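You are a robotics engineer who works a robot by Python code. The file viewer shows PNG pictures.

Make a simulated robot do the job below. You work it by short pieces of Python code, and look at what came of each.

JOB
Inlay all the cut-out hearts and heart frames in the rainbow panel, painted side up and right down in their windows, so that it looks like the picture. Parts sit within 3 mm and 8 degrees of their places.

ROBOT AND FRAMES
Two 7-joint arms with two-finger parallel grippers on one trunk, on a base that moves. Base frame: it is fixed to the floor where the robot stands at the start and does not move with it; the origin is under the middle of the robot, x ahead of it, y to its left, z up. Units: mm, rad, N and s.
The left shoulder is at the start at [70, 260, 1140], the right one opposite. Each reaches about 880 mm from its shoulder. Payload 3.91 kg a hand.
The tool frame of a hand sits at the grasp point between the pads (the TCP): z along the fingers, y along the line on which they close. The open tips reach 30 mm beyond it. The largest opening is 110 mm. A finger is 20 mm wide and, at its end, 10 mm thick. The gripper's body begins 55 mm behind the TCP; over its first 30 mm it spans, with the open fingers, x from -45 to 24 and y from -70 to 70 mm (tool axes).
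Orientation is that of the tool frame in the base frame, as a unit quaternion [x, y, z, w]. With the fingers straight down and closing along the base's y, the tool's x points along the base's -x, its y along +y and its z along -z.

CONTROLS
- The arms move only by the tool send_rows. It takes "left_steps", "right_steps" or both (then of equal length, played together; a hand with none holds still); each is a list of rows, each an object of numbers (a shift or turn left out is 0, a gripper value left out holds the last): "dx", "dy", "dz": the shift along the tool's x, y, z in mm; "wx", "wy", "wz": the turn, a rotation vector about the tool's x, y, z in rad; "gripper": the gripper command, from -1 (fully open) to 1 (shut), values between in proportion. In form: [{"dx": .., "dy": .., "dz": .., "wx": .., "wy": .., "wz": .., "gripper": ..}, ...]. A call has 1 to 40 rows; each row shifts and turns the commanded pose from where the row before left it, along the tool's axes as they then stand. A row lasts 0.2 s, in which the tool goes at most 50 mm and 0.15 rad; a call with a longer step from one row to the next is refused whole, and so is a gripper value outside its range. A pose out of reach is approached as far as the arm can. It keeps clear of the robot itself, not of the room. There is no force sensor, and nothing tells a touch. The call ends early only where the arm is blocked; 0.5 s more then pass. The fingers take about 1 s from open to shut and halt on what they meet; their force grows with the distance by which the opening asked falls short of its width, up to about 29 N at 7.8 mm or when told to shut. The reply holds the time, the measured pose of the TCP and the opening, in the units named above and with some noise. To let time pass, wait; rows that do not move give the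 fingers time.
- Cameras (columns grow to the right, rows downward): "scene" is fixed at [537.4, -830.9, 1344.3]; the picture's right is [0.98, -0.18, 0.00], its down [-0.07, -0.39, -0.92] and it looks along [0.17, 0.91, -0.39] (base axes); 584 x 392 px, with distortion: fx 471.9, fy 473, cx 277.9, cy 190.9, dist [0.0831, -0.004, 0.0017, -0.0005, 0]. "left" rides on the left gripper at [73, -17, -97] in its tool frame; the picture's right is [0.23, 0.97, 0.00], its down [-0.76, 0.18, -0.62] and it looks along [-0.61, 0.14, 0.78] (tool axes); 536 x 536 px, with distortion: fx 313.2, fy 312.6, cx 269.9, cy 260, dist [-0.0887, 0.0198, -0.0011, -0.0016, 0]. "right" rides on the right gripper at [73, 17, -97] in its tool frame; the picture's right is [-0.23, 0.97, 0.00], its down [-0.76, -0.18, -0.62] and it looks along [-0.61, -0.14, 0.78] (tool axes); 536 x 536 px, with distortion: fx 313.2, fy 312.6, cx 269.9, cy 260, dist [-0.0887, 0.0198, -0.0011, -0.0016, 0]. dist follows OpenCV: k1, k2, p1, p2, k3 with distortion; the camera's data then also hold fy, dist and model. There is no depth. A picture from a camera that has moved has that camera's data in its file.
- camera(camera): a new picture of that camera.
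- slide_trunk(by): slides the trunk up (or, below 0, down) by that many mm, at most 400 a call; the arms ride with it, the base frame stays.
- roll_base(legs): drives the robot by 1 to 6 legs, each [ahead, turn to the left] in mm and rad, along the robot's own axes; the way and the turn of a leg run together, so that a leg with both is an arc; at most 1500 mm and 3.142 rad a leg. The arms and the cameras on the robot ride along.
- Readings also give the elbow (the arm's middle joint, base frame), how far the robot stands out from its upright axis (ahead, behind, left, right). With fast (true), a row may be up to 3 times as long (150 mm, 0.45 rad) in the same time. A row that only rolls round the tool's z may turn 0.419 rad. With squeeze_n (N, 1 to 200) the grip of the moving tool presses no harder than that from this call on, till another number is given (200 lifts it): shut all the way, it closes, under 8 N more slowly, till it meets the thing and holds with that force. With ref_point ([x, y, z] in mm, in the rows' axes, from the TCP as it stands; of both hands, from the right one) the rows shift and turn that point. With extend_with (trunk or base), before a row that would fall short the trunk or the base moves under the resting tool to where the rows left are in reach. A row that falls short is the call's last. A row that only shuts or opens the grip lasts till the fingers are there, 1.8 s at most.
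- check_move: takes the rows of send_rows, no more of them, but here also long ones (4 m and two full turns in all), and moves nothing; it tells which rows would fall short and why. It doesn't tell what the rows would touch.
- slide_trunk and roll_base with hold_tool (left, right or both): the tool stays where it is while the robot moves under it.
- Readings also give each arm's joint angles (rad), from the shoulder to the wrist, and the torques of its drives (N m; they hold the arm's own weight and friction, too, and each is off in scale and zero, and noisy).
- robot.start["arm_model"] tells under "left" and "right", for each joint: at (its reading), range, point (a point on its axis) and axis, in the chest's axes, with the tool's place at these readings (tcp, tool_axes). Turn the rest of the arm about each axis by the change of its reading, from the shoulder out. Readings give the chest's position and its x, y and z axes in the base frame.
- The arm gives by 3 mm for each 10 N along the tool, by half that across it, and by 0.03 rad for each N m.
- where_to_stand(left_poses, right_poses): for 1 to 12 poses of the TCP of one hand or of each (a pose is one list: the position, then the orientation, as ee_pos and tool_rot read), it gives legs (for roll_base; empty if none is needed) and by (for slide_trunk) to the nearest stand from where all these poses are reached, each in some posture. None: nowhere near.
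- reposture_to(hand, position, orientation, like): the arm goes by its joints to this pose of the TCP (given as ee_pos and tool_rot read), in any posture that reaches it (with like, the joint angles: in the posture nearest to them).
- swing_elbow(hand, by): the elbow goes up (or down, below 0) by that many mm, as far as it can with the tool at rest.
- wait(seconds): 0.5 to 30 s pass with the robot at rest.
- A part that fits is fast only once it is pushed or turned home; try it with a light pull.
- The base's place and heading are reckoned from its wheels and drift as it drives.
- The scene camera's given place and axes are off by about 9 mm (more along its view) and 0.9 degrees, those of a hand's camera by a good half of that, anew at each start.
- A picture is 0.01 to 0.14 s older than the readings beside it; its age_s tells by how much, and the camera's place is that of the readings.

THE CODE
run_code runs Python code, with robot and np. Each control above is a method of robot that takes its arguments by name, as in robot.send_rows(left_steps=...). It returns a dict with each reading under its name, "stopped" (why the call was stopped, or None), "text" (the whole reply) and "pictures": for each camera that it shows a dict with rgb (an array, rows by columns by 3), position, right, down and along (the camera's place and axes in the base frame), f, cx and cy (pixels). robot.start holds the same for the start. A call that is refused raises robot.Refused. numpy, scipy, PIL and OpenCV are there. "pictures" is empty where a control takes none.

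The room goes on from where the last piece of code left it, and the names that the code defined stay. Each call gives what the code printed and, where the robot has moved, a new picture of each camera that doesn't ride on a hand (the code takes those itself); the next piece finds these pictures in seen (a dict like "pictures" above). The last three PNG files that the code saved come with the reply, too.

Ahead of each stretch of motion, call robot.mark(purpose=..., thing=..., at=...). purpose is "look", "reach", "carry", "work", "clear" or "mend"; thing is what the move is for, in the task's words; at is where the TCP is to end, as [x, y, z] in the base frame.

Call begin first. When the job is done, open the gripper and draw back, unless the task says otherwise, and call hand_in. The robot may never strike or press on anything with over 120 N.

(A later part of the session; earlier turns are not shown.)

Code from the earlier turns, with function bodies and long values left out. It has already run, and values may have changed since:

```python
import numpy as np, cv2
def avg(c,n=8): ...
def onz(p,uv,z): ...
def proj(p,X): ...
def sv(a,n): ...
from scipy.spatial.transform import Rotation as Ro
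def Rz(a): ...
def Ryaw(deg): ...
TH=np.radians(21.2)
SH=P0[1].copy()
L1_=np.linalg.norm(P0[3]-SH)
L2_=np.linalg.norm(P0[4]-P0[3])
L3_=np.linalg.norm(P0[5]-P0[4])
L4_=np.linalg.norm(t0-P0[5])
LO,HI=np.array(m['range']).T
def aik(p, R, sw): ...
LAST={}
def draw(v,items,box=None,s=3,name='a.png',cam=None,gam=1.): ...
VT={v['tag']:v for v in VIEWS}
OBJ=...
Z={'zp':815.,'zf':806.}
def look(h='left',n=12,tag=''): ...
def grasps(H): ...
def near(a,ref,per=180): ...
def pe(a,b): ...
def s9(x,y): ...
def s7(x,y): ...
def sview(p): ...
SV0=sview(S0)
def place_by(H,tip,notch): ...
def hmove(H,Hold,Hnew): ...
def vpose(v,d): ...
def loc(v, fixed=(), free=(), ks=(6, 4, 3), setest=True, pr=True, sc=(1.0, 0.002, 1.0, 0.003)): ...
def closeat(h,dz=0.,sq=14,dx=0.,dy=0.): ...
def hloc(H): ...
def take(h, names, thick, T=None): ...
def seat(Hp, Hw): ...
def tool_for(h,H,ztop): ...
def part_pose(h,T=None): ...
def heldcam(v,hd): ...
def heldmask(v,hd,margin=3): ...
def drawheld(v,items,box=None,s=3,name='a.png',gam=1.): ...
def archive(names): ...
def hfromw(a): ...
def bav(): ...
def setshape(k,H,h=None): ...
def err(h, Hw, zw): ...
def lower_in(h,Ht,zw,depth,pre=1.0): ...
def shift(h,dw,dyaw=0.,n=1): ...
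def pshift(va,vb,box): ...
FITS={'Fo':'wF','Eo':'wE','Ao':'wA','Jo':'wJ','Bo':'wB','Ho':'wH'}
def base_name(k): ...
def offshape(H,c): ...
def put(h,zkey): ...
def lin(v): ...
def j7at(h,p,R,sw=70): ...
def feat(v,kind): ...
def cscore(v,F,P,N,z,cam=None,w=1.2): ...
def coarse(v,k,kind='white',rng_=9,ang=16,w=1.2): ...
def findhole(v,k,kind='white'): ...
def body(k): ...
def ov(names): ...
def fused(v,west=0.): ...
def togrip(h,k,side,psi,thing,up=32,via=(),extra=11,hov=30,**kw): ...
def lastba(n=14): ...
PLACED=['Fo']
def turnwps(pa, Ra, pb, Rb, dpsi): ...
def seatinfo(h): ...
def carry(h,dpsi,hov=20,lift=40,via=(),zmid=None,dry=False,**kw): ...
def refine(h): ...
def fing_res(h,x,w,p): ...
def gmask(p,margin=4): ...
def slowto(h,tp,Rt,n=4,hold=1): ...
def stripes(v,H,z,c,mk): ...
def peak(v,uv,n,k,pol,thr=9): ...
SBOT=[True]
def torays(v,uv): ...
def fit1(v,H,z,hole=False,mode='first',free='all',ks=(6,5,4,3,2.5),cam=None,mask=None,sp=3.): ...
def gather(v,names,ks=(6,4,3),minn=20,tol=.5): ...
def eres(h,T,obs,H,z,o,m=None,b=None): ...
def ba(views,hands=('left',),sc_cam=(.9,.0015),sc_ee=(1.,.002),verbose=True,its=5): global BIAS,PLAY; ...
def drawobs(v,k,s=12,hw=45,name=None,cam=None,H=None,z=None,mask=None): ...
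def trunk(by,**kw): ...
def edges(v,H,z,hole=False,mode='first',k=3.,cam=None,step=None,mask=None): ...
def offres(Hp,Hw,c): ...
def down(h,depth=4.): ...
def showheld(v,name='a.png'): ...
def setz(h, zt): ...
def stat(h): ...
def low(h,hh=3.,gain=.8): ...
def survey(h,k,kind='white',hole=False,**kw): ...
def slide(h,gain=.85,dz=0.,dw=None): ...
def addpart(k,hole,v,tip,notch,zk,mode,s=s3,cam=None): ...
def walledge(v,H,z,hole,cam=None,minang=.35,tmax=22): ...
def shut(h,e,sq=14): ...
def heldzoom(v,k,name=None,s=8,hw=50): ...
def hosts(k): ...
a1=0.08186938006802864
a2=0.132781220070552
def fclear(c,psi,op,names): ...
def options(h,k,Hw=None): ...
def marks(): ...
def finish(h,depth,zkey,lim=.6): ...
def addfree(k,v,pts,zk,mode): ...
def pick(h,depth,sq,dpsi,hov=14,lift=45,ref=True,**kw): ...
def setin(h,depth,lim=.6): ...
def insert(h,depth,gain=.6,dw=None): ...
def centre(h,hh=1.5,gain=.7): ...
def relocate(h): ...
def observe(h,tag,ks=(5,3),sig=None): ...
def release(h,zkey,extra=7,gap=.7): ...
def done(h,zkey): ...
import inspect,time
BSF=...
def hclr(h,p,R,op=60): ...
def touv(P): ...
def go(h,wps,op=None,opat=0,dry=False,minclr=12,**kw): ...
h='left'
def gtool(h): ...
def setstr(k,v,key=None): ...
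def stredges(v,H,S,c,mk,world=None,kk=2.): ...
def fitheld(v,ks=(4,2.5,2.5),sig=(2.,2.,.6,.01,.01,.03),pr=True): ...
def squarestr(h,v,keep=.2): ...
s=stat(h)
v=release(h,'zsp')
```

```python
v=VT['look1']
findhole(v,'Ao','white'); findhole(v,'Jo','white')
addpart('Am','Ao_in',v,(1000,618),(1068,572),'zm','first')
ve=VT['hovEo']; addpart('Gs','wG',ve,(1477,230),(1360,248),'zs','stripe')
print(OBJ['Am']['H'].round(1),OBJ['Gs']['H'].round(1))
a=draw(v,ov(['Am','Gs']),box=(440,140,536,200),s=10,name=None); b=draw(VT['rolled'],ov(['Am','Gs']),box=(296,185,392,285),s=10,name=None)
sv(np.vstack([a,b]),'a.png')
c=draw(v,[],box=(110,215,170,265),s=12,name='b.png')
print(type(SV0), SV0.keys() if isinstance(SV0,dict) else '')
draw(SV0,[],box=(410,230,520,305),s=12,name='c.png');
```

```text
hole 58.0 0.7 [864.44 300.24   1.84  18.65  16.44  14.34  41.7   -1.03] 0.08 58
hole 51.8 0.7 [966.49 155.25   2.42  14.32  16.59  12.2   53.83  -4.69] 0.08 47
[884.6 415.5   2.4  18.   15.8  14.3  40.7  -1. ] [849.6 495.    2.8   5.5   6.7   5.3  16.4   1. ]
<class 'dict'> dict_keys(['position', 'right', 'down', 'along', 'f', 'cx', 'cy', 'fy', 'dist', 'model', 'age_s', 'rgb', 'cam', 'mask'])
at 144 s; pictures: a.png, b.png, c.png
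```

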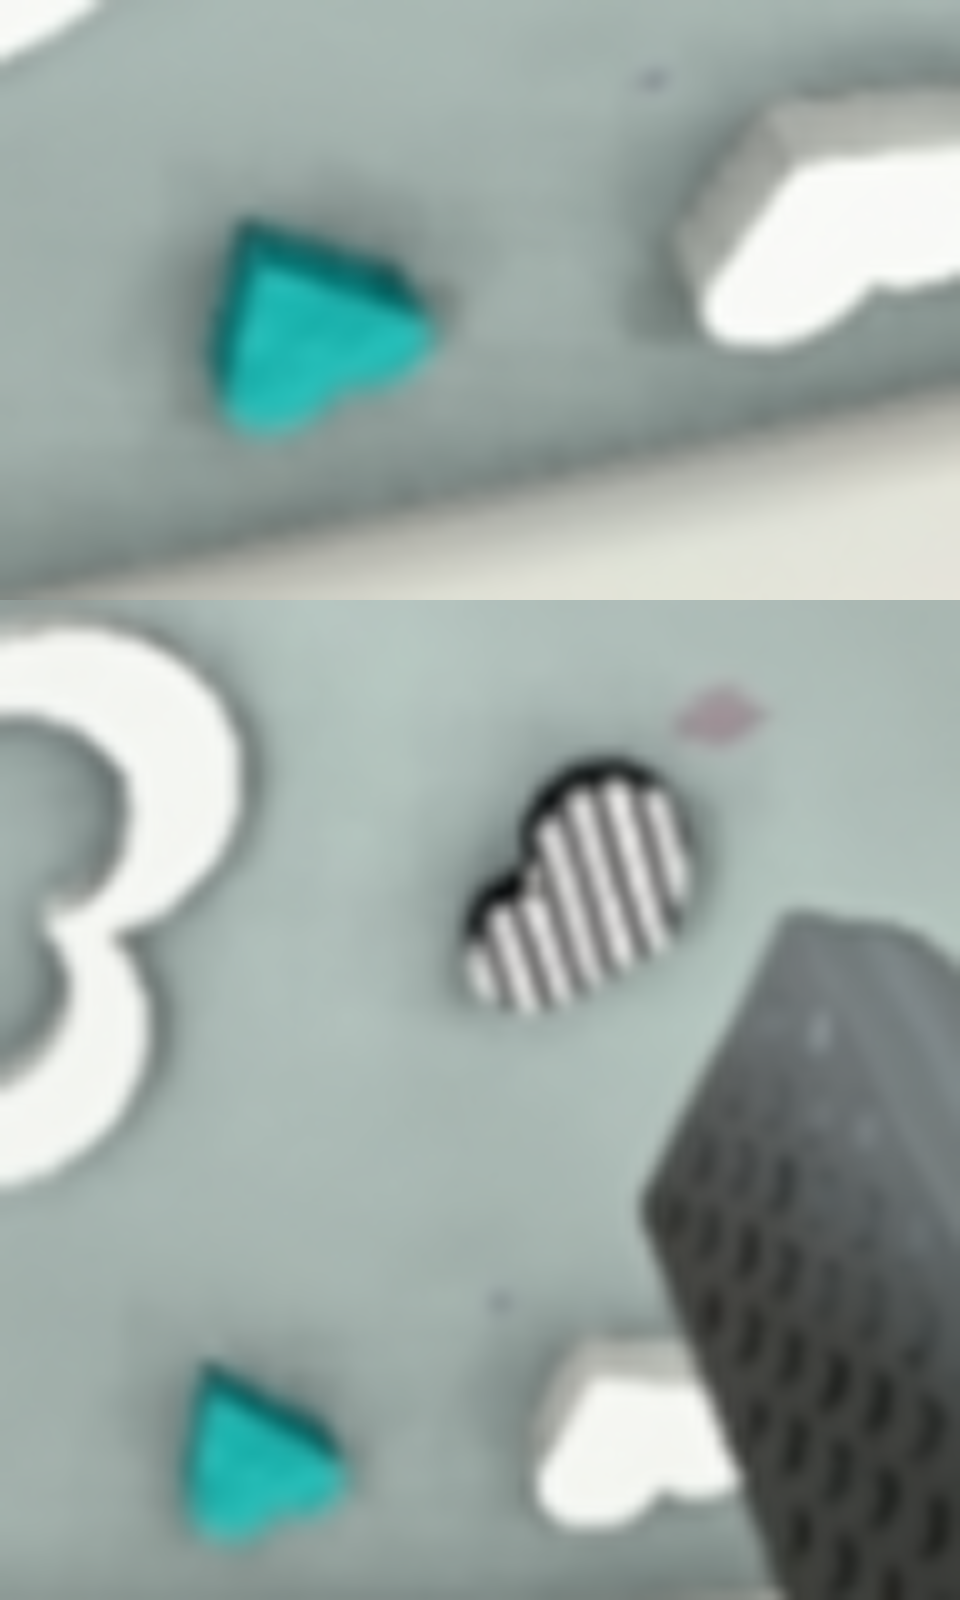

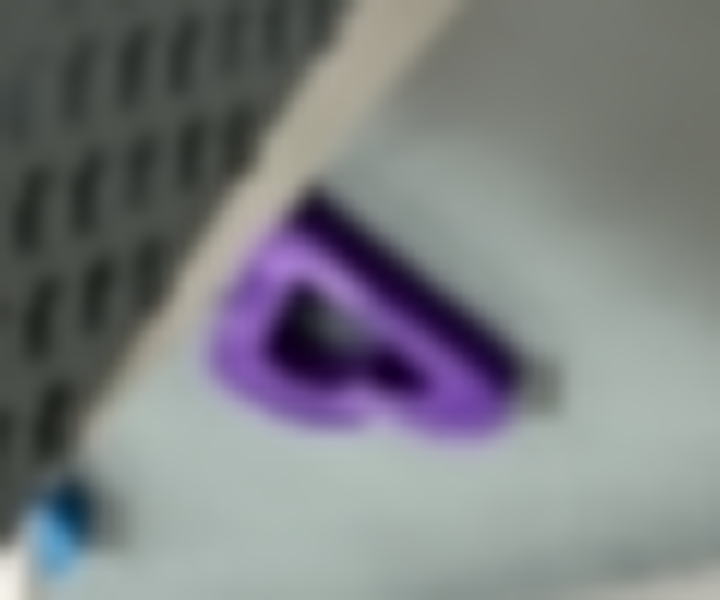

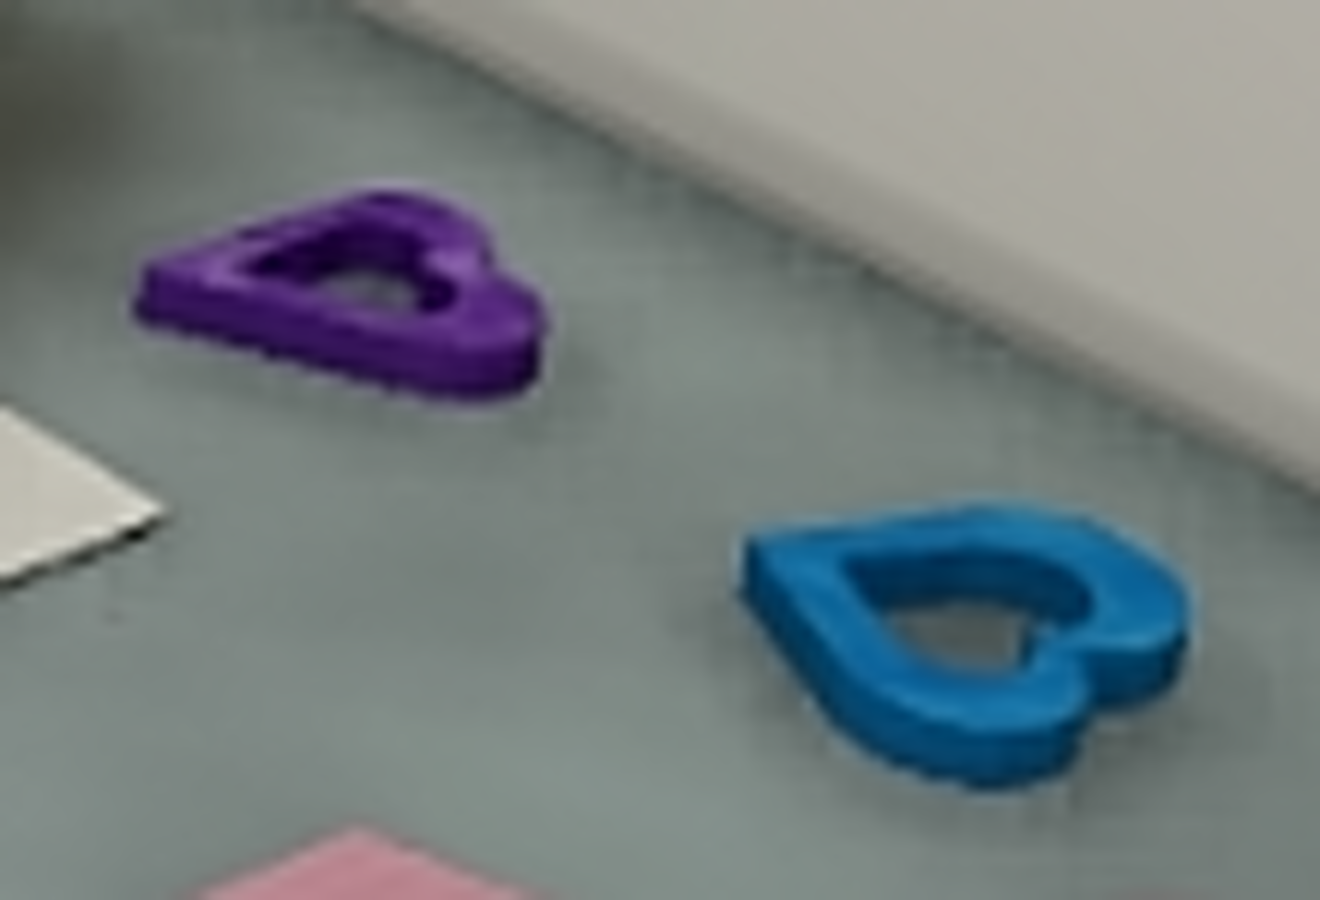

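```python
def zs(x0,y0,s): return lambda a,b:((a+.5)/s-.5+x0,(b+.5)/s-.5+y0)
v=VT['look1']
addpart('Hm','Ho_in',v,(258,258),(345,400),'zm','first',s=zs(440,140,10))
addpart('Ds','wD',VT['rolled'],(640,370),(525,295),'zs','stripe',s=zs(296,185,10))
addpart('Jm','Jo_in',SV0,(140,265),(490,272),'zm','first',s=zs(410,230,12))
addpart('Fm','Fo_in',SV0,(748,540),(1070,655),'zm','first',s=zs(410,230,12))
for k,vv,kind in(('Hm',v,'sat'),('Am',v,'sat'),('Jm',SV0,'sat'),('Fm',SV0,'sat')):
    pass
for k,vv in(('Ds',VT['rolled']),('Ds',VT['hovEo']),('Gs',VT['hovEo']),('Hm',v),('Am',v)):
    try:
        r=fit1(vv,OBJ[k]['H'],Z[OBJ[k]['z']],mode=OBJ[k]['mode'],free='pose',ks=(3,2.5)); print(k,OBJ[k]['H'][:3].round(2),r[0][:3].round(2),r[1:])
    except Exception as e: print(k,e)
REST=['Ao','Am','Ac','Ds','Gs','Hm','Jo','Jm','Jc','Fm','Fc']
draw(v,ov(REST),box=(100,50,536,270),s=4,name='a.png'); draw(SV0,ov(['Jm','Fm']),box=(410,230,520,305),s=10,name='b.png'); draw(VT['hovEo'],ov(REST),name='c.png')
for k in REST: print(k,OBJ[k]['H'].round(1),touv(np.r_[OBJ[k]['H'][:2],0])[0,:2].round())
```

```text
Ds [726.55 589.64  -2.03] [724.55 591.45  -1.79] (np.float64(0.3555453430526935), 91)
Ds [726.55 589.64  -2.03] [726.55 589.64  -2.03] (99, 0)
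Gs [849.62 494.98   2.81] [850.17 494.87   2.82] (np.float64(0.15361037474321929), 50)
Hm [850.5  586.33   0.6 ] [849.93 586.46   0.63] (np.float64(0.23294634810927486), 25)
Am [884.6  415.5    2.41] [883.32 415.83   2.41] (np.float64(0.28019498470755705), 55)
Ao [864.  304.6   1.9  25.9  22.5  20.7  58.7  -0.4] [916. -28.]
Am [884.6 415.5   2.4  18.   15.8  14.3  40.7  -1. ] [975.  67.]
Ac [596.1 543.6   2.2  10.4   9.    8.2  23.4   0. ] [752. 291.]
Ds [726.6 589.6  -2.   10.3  12.1   9.7  17.1  -1.7] [891. 287.]
Gs [849.6 495.    2.8   5.5   6.7   5.3  16.4   1. ] [971. 154.]
Hm [850.5 586.3   0.6   7.1   8.    6.4  26.4  -3.3] [1005.  239.]
Jo [960.7 159.2   2.4  19.1  22.5  17.9  75.9  -6.9] [ 953. -199.]
Jm [1043.8  -13.5   -0.3   13.6   15.9   12.2   52.4   -4.6] [ 968. -390.]
Jc [785.5 357.    0.3   7.7   9.    7.2  29.9  -2.6] [861.  49.]
Fm [1078.4 -129.4   -1.    20.6   18.6   16.8   38.9   -6.5] [ 959. -511.]
Fc [823.7 648.1   0.7  11.7  10.9   9.1  22.5  -4.4] [1002.  306.]
at 144 s; pictures: a.png, b.png, c.png
```

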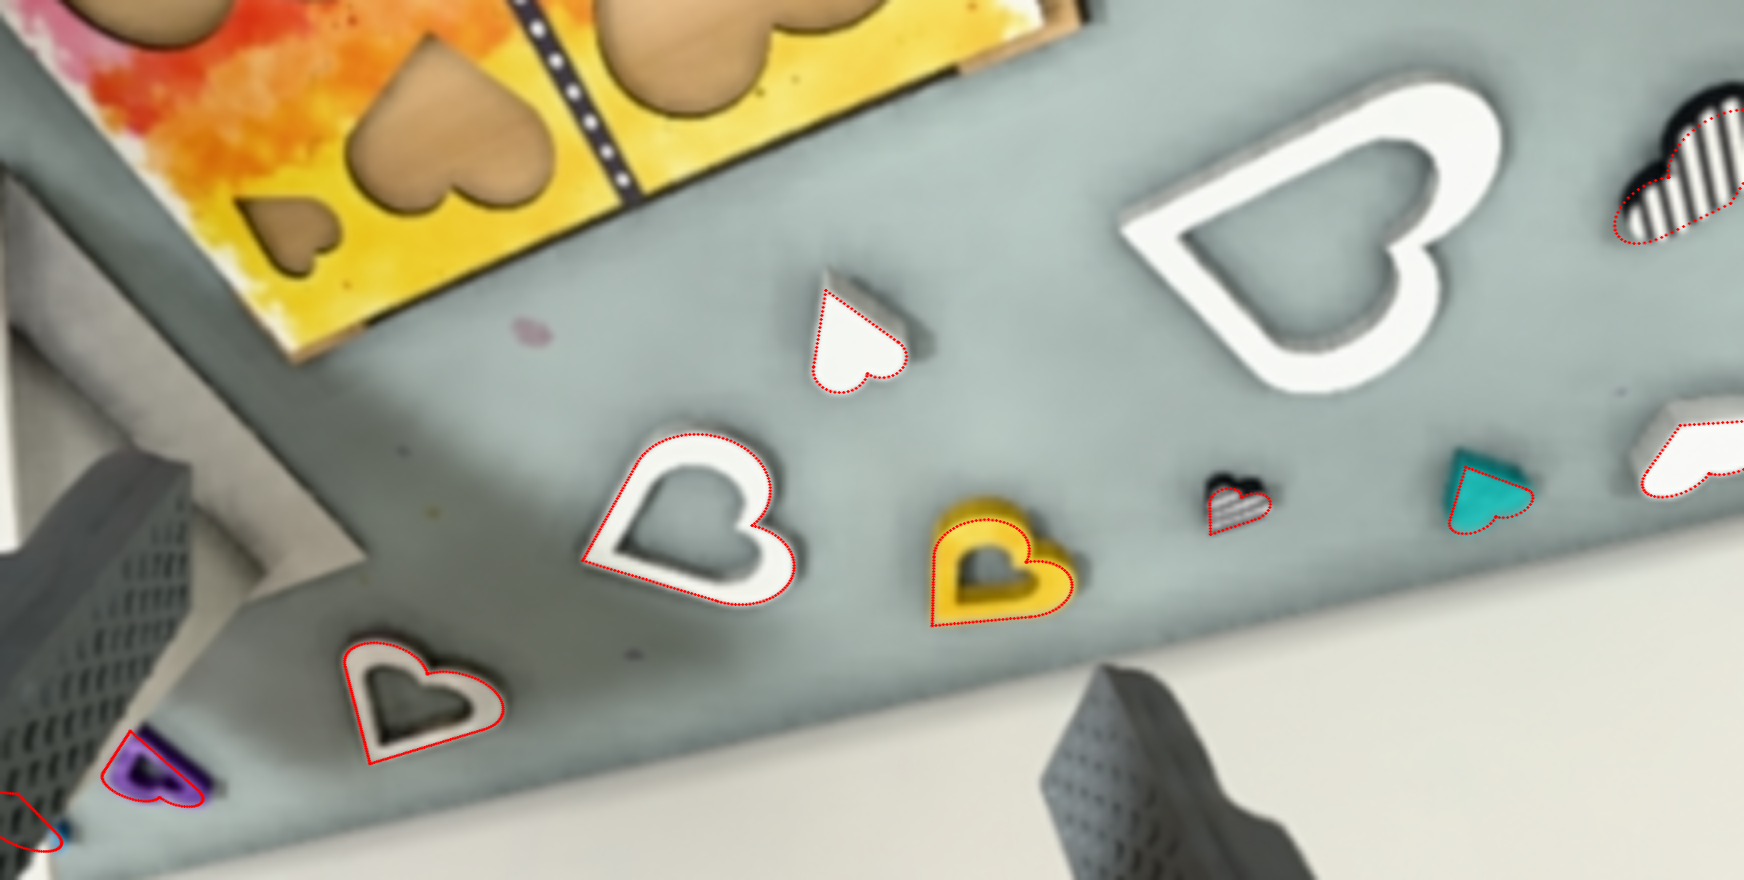

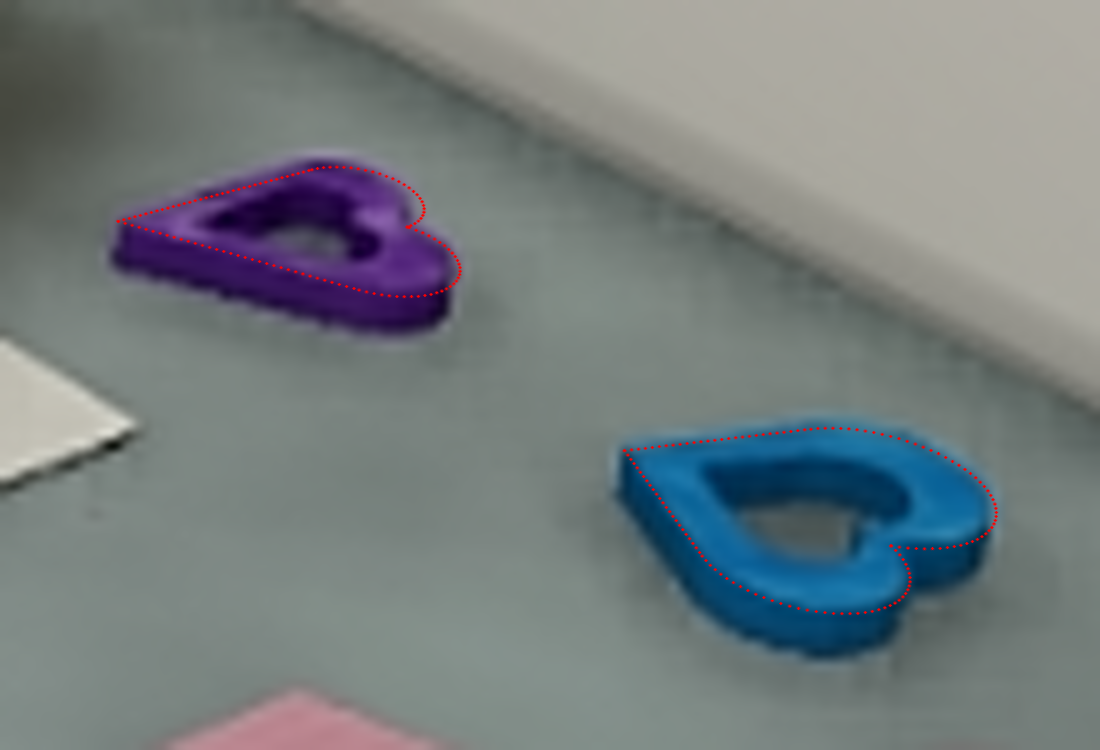

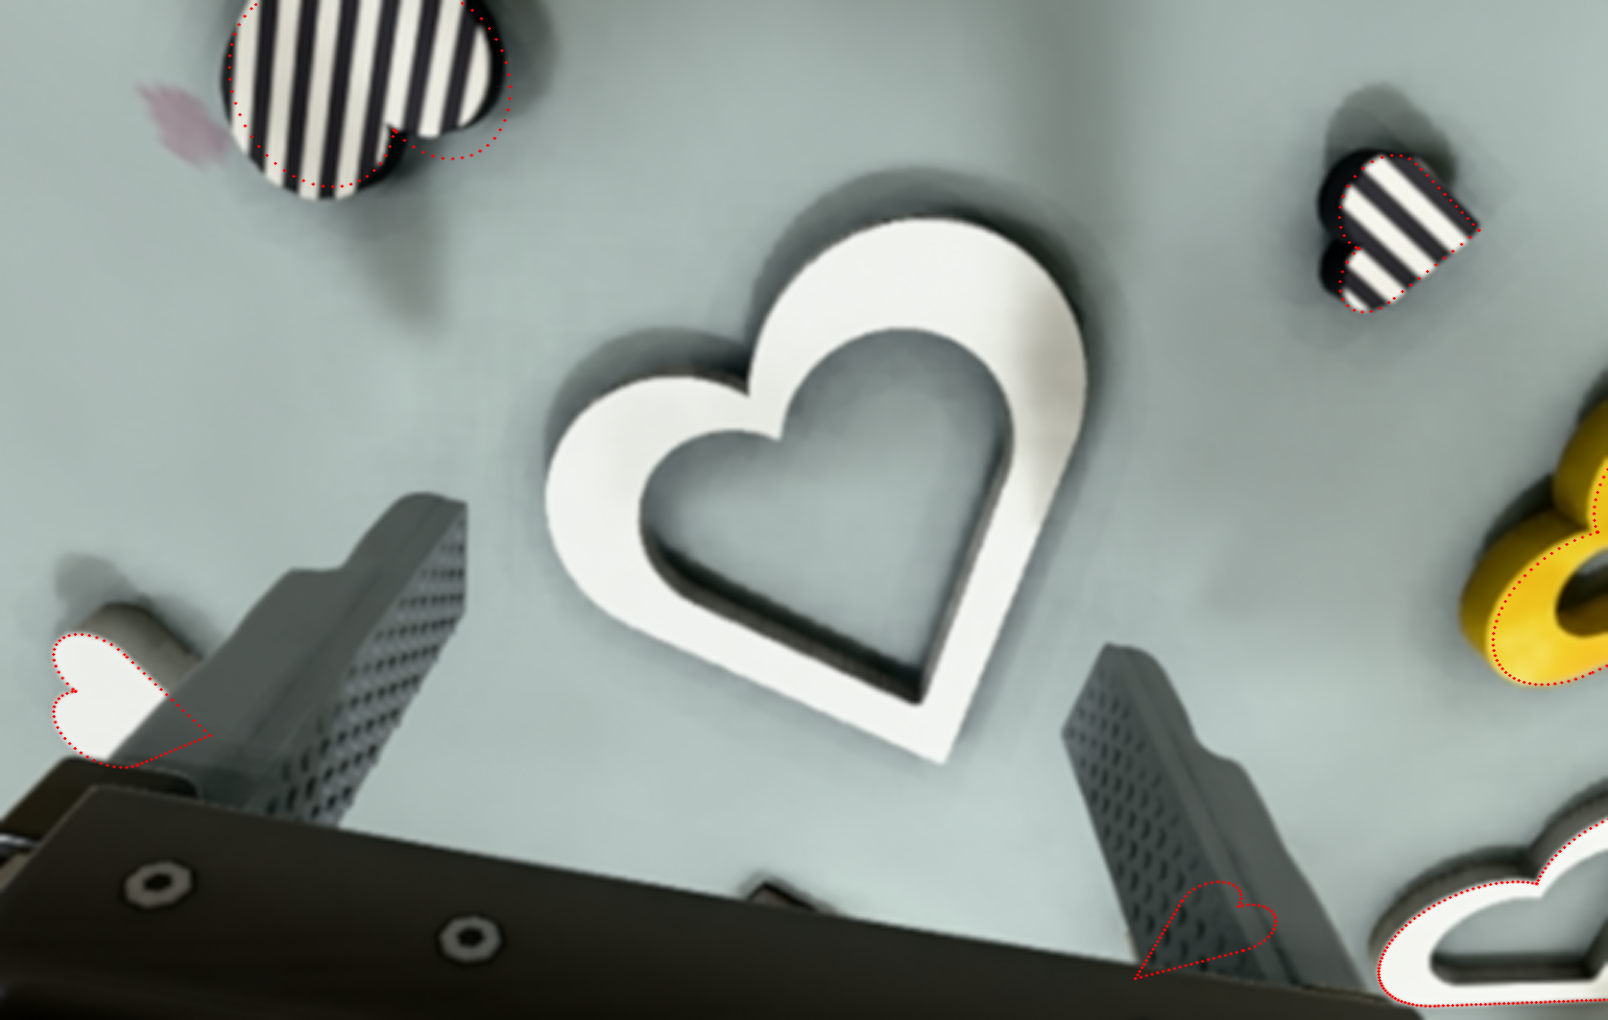

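```python
OBJ['Ds']['H'][:3]=[724.55,591.45,-1.79]; OBJ['Gs']['H'][:3]=[850.17,494.87,2.82]
def line(v,A,B,a,s,col,box=(0,0)):
    P=np.array([np.array(A)*(1-t)+np.array(B)*t for t in np.linspace(0,1,120)])@Rz(TH).T; c=v['cam']; ok=(P-c['position'])@c['along']>50
    d=(P[ok]-c['position']); ok2=np.linalg.norm(np.cross(d,c['along']),axis=1)/(d@c['along'])<1.4
    for q in (proj(c,P[ok][ok2])-box+.5)*s-.5:
        cv2.circle(a,(int(q[0]),int(q[1])),1,col,-1)
ims=[]
for t in('start','rolled','trunk'):
    v=VT[t]; a=draw(v,[],box=(0,0,536,400),s=2.5,name=None,gam=1.3)
    line(v,(1040,-600,800),(1040,341,800),a,2.5,(255,0,0)); line(v,(1040,341,0),(1040,1500,0),a,2.5,(0,0,255)); line(v,(1100,341,0),(1100,1500,0),a,2.5,(0,160,0))
    sv(a,{'start':'a','rolled':'b','trunk':'c'}[t]+'.png')
```

```text
at 144 s; pictures: a.png, b.png, c.png
```

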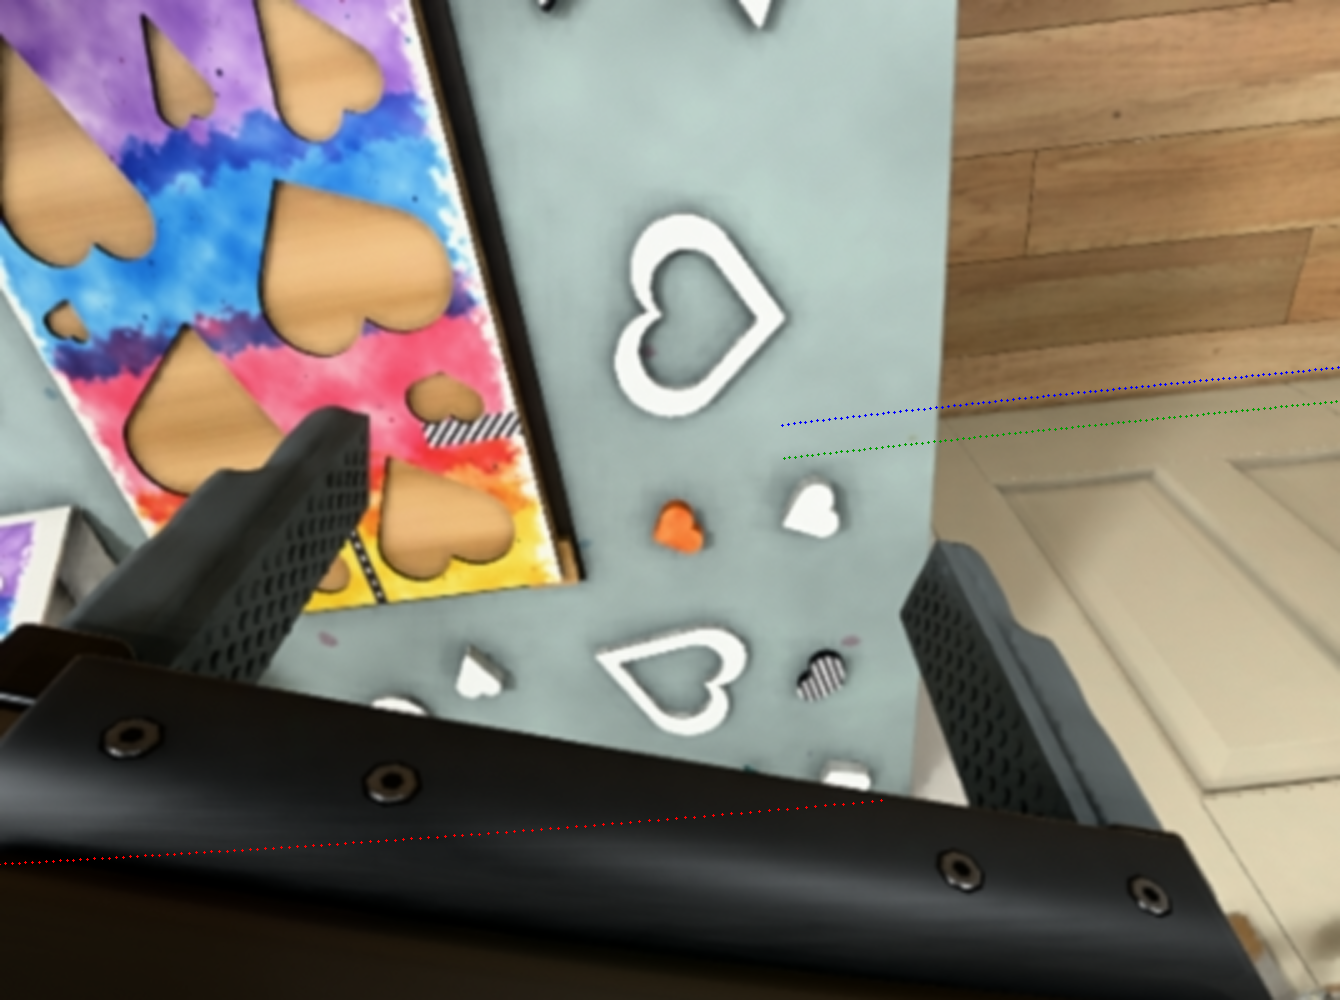

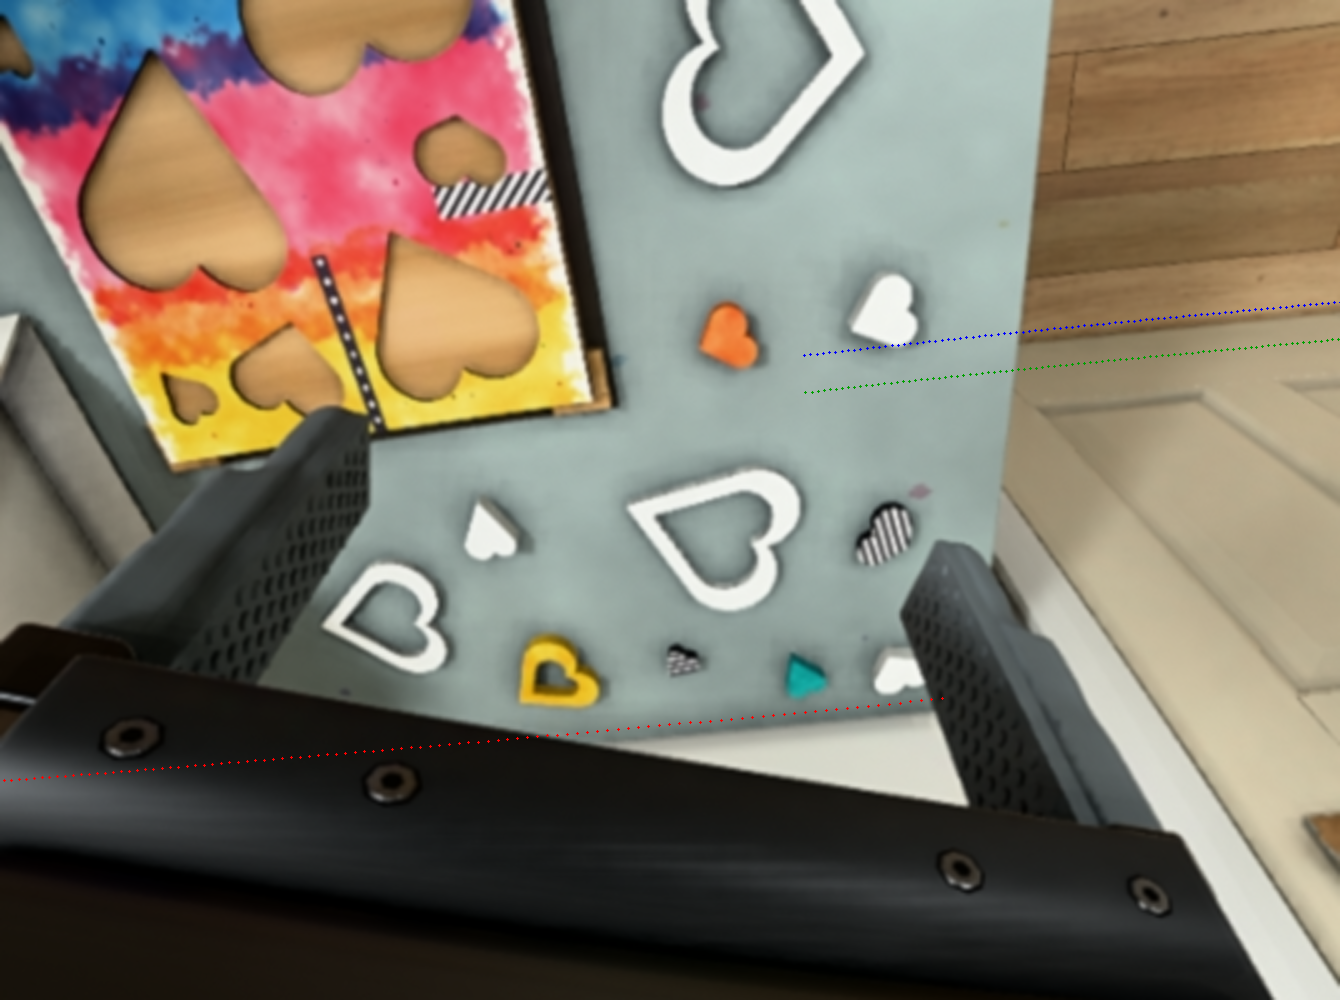

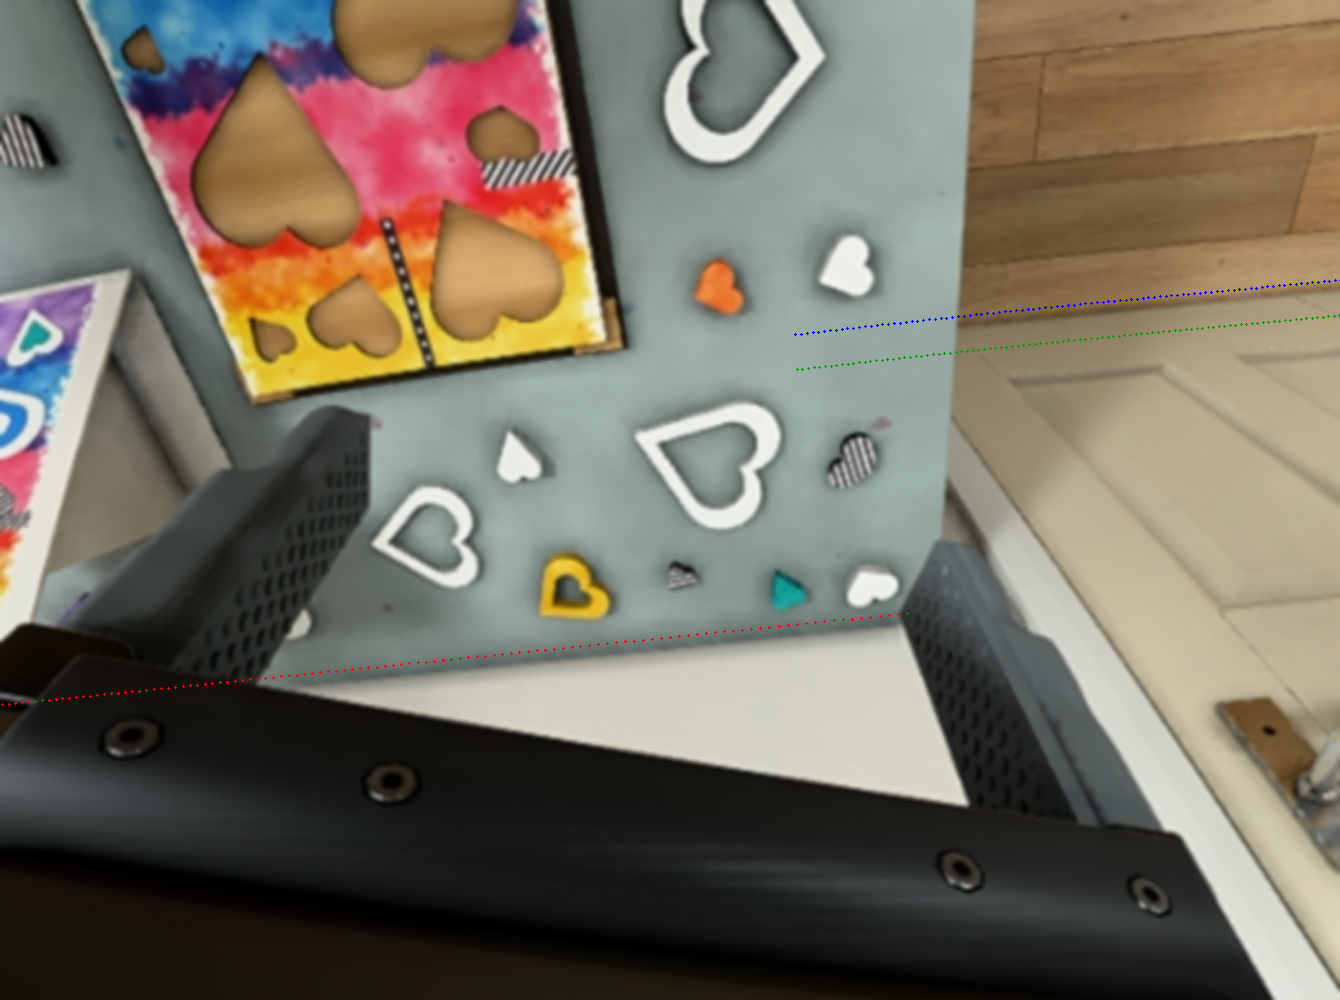

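```python
print(touv(onz(VT['trunk']['cam'],[(600/2.5,660/2.5),(880/2.5,627/2.5)],800)).round())
print(touv(onz(VT['look1']['cam'],[(400/3,808/3),(1000/3,675/3),(1580/3,540/3)],800)).round())
print(touv(onz(SV0['cam'],[zs(410,230,12)(380,25),zs(410,230,12)(1300,485)],800)).round())
print('door foot',touv(onz(VT['trunk']['cam'],[(980/2.5,325/2.5),(1300/2.5,292/2.5)],0)).round())
def onu(c,px,u):
    A=touv(c['position'])[0]; B=touv(onz(c,px,c['position'][2]-100)); return A+(B-A)*((u-A[0])/(B[:,:1]-A[0]))
print('switch',onu(SV0['cam'],[(325,25),(347,28),(325,58),(347,63)],1060).round())
print('door frame',onu(SV0['cam'],[(283,60),(283,150),(272,100),(262,100)],1060).round())
draw(SV0,[],box=(230,0,584,330),s=4,name='a.png',gam=1.5);
```

```text
[[1058.   71.  800.]
 [1053.  318.  800.]]
[[1052. -502.  800.]
 [1056.   14.  800.]
 [1051.  318.  800.]]
[[1049. -306.  800.]
 [1053. -499.  800.]]
door foot [[1059.  653.    0.]
 [1055. 1201.    0.]]
switch [[1060.  204. 1235.]
 [1060.  103. 1234.]
 [1060.  198. 1145.]
 [1060.   94. 1143.]]
door frame [[1060.  436. 1111.]
 [1060.  435.  792.]
 [1060.  512.  961.]
 [1060.  587.  947.]]
at 144 s; pictures: a.png
```

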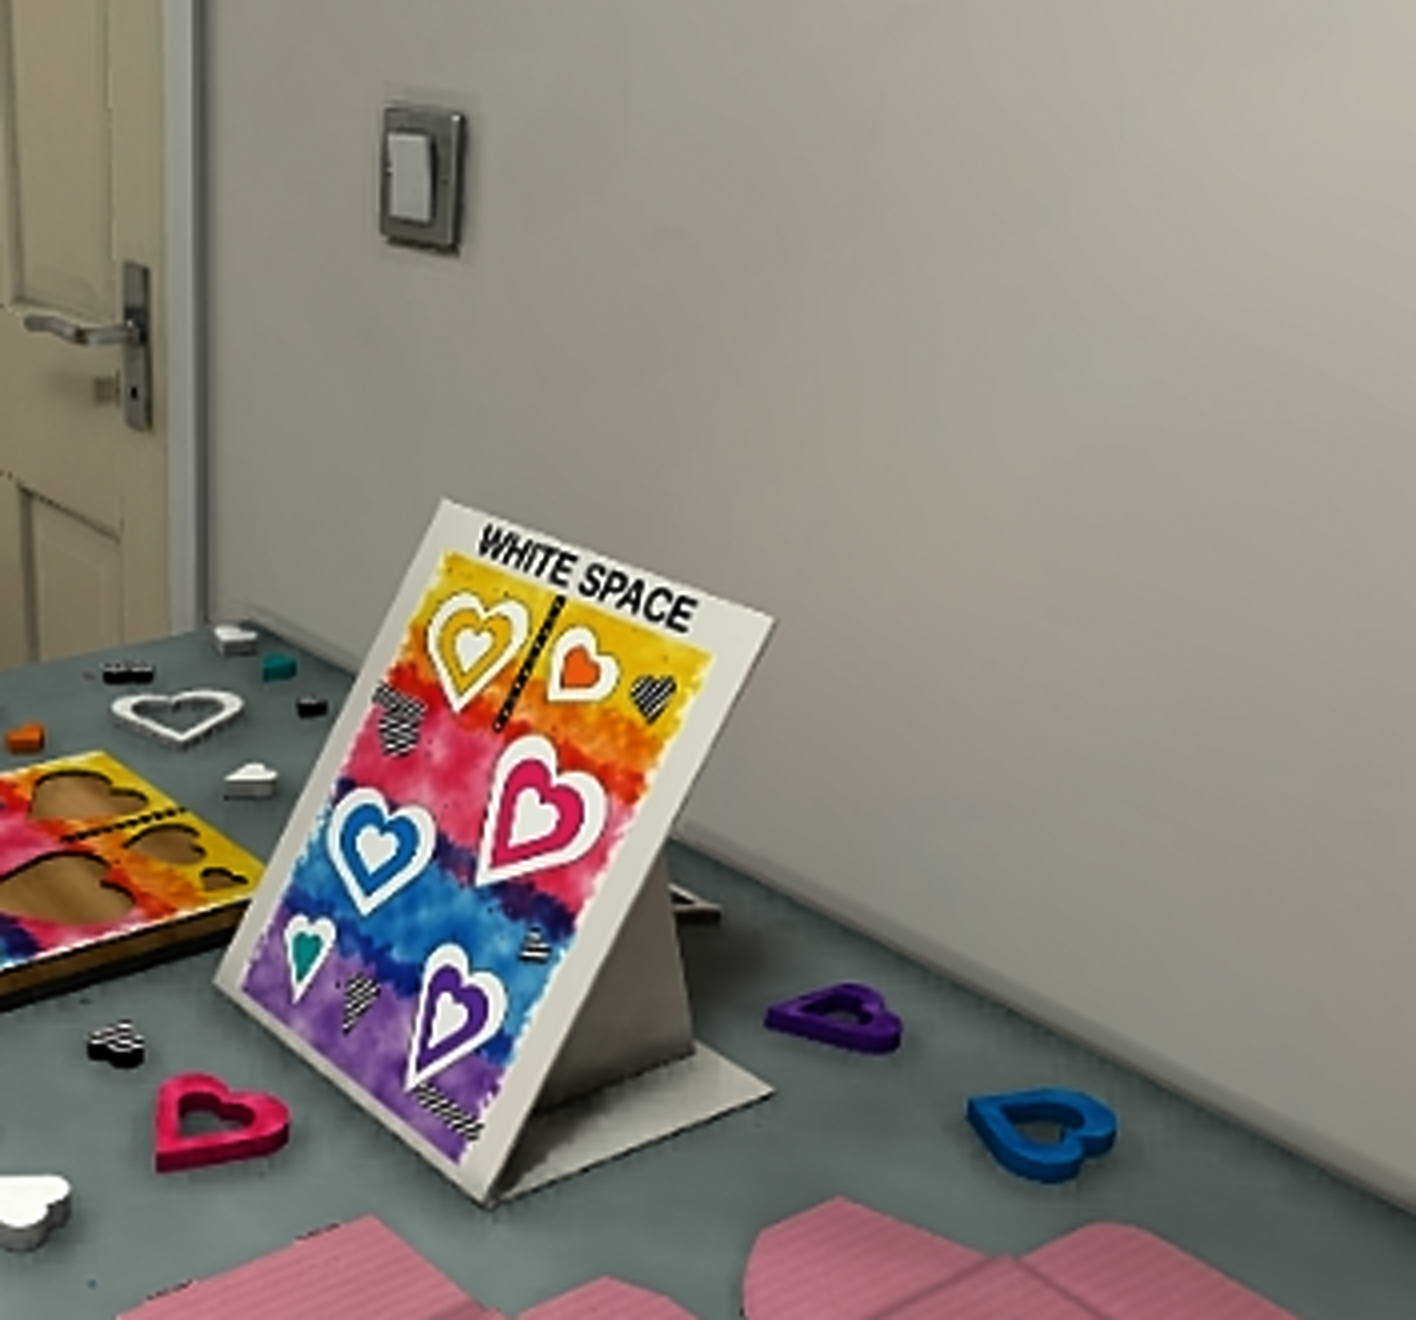

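```python
def hclr(h,p,R,op=60):
    sy=-1 if h=='left' else 1
    S=[((73,17*sy,-97),30),((45,10*sy,-110),30)]+[((0,0,-z_),55) for z_ in(120,160,200,240,280)]+[((-10,y_,-70),35) for y_ in(-40,0,40)]+[((0,s_*(op/2+8),z_),13) for s_ in(-1,1) for z_ in(20,0,-20,-40)]
    C=touv(np.array([p+R@np.array(c,float) for c,r in S])); r=np.array([r for c,r in S])
    ds=(np.linalg.norm(C[:,None]-BSF[None],axis=2).min(1)-r).min(); dw=(1055-C[:,0]-r).min()
    dsw=(np.linalg.norm(C-np.clip(C,[1035,85,1135],[1100,230,1245]),axis=1)-r).min()
    return ds,min(dw,dsw)
def margin(q): return min((q[:6]-LO[:6]).min(),(HI[:6]-q[:6]).min())
def rmap(zc,az,z=836,br=0,tilt=0):
    ok=[]
    for r in range(100,760,10):
        d=np.array([np.cos(np.radians(az)),np.sin(np.radians(az)),0]); p=np.r_[SH[:2],z-zc]+r*d
        R=Ro.from_rotvec(-np.radians(tilt)*np.cross([0,0,1.],d)).as_matrix()@Ryaw(180)
        if any(b==br and margin(q)>.04 for sw in range(-20,111,10) for b,q,_ in aik(p,R,np.radians(sw))): ok.append(r)
    return (ok[0],ok[-1]) if ok else None
t0=time.time()
for zc in(1100,1160,1220,1280,1340):
    print(zc,[rmap(zc,az) for az in(-40,-10,20,50,70,90,110)],time.time()-t0)
print('tilt15',[rmap(1220,az,tilt=15) for az in(-40,-10,20,50,70,90,110)])
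```

```text
1100 [(290, 580), (290, 630), (290, 630), (290, 630), (290, 660), (290, 640), None] 14.30592155456543
1160 [(270, 590), (270, 630), (270, 630), (260, 630), (260, 640), (260, 670), (590, 590)] 26.793697595596313
1220 [(230, 570), (230, 620), (230, 620), (230, 620), (220, 630), (220, 660), (440, 540)] 38.04910898208618
1280 [(160, 560), (160, 610), (160, 610), (160, 620), (150, 630), (150, 640), (160, 640)] 49.77505970001221
1340 [(100, 540), (100, 580), (100, 580), (100, 600), (100, 610), (100, 610), (100, 610)] 59.49658465385437
tilt15 [(270, 640), (270, 680), (270, 680), (270, 680), (270, 700), (270, 700), (270, 660)]
at 144 s; pictures: none, as the robot has not moved
```

```python
pr=avg('right',12); print({k:(np.round(v_,3) if k!='rgb' else v_.shape) for k,v_ in pr.items() if k not in('model',)}); print({k:v_ for k,v_ in LAST.items() if k!='text'}); print(LAST['text'])
sv(cv2.resize(pr['rgb'].astype(np.float32),None,fx=3,fy=3,interpolation=cv2.INTER_CUBIC).clip(0,255).astype(np.uint8)[:1100],'a.png')
```

```text
{'position': array([ 360.2,  -31.6, 1276.2]), 'right': array([ 0.223,  0.975, -0.001]), 'down': array([ 0.764, -0.174,  0.622]), 'along': array([ 0.606, -0.14 , -0.783]), 'f': np.float64(313.2), 'cx': np.float64(269.9), 'cy': np.float64(260.0), 'fy': np.float64(312.6), 'dist': array([-0.089,  0.02 , -0.001, -0.002,  0.   ]), 'age_s': np.float64(0.022), 'rgb': (536, 536, 3)}
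{'stopped': None, 'time': 143.8, 'left_ee_pos': [729.6, 180.2, 850.8], 'left_tool_rot': [0.725, 0.689, -0.002, -0.003], 'left_opening': 33.4, 'left_joint angles': [1.552, 0.234, -1.983, 1.162, -1.183, 0.148, 0.904], 'left_joint torques': [24.27, -0.02, 6.57, -0.08, -0.05, -0.1, 0.29], 'left_elbow': [559.8, 321.0, 1202.7], 'right_ee_pos': [431.7, -49.1, 1179.9], 'right_tool_rot': [-0.001, 1.0, 0.0, 0.0], 'right_opening': 110.0, 'right_joint angles': [2.133, 0.147, -1.272, 2.257, -1.464, 0.66, -2.478], 'right_joint torques': [11.29, 2.14, 8.12, -6.63, -0.05, -0.14, 0.01], 'right_elbow': [507.3, -285.0, 1430.9], 'trunk travel left (down, up)': [-735.0, 205.0], 'robot x, y, heading': [112.6, -6.1, 0.001], 'stands out': [669.0, 284.0, 403.0, 365.0], 'chest position': [120.1, -0.4, 1223.2], 'chest axes': [[1.0, 0.0037, -0.0002], [-0.0037, 1.0, 0.0], [0.0002, 0.0, 1.0]], 'arm_model': {'left': {'at': [-0.46112, 2.46179, 0.54943, 1.7565, -1.2809, 0.73269, 2.32356], 'range': [[-1.15192, 2.96706], [-0.40143, 2.56563], [-2.56563, 2.56563], [0.03491, 2.51327], [-1.46608, 1.46608], [-2.00713, 2.00713], [-3.00197, 3.00197]], 'point': [[69.8, 187.6, 0.1], [69.8, 260.0, 0.1], [109.1, 331.3, 79.2], [228.9, 485.2, 261.1], [437.4, 382.5, 232.5], [472.8, 420.4, 174.9], [472.8, 420.4, 119.9]], 'axis': [[0.0, -1.0, -0.0002], [0.8956, 0.0001, -0.4448], [-0.3459, -0.6285, -0.6966], [0.2292, 0.6633, -0.7123], [-0.508, -0.5428, -0.6689], [-0.7302, 0.6833, 0.0001], [0.0, -0.0001, 1.0]], 'slides': [False, False, False, False, False, False, False], 'tcp': [472.8, 420.4, -15.1], 'tool_axes': [[-1.0, -0.0005, 0.0], [-0.0005, 1.0, 0.0001], [0.0, 0.0001, -1.0]]}, 'right': {'at': [2.11534, 0.14277, -1.27898, 2.27172, -1.45997, 0.63879, -2.4651], 'range': [[-1.15192, 2.96706], [-0.40143, 2.56563], [-2.56563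, 2.56563], [0.03491, 2.51327], [-1.46608, 1.46608], [-2.00713, 2.00713], [-3.00197, 3.00197]], 'point': [[69.8, -188.0, 0.1], [69.8, -260.3, 0.0], [165.9, -276.5, 58.3], [389.2, -284.8, 204.0], [276.1, -79.8, 201.9], [312.2, -50.8, 139.6], [312.2, -50.8, 84.6]], 'axis': [[0.0, -1.0, -0.0002], [0.5182, 0.0001, -0.8553], [0.8465, -0.1424, 0.5129], [-0.5313, -0.2848, 0.7978], [0.626, 0.5025, 0.5963], [-0.6261, 0.7798, 0.0001], [0.0, 0.0002, -1.0]], 'slides': [False, False, False, False, False, False, False], 'tcp': [312.2, -50.8, -50.4], 'tool_axes': [[-1.0, 0.0, 0.0], [0.0, 1.0, 0.0002], [0.0, 0.0002, -1.0]]}}, "left joints allow a turn about the tool's z of": [4.189, -2.269]}
time: 143.8
left_ee_pos: [729.6, 180.2, 850.8]
left_tool_rot: [0.725, 0.689, -0.002, -0.003]
left_opening: 33.4
left_joint angles: [1.552, 0.234, -1.983, 1.162, -1.183, 0.148, 0.904]
left_joint torques: [24.27, -0.02, 6.57, -0.08, -0.05, -0.1, 0.29]
left_elbow: [559.8, 321.0, 1202.7]
right_ee_pos: [431.7, -49.1, 1179.9]
right_tool_rot: [-0.001, 1.0, 0.0, 0.0]
right_opening: 110.0
right_joint angles: [2.133, 0.147, -1.272, 2.257, -1.464, 0.66, -2.478]
right_joint torques: [11.29, 2.14, 8.12, -6.63, -0.05, -0.14, 0.01]
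right_elbow: [507.3, -285.0, 1430.9]
left joints allow a turn about the tool's z of: [4.189, -2.269]
trunk travel left (down, up): [-735.0, 205.0]
robot x, y, heading: [112.6, -6.1, 0.001]
stands out: [669.0, 284.0, 403.0, 365.0]
chest position: [120.1, -0.4, 1223.2]
chest axes: [[1.0, 0.0037, -0.0002], [-0.0037, 1.0, 0.0], [0.0002, 0.0, 1.0]]
at 144 s; pictures: a.png
```

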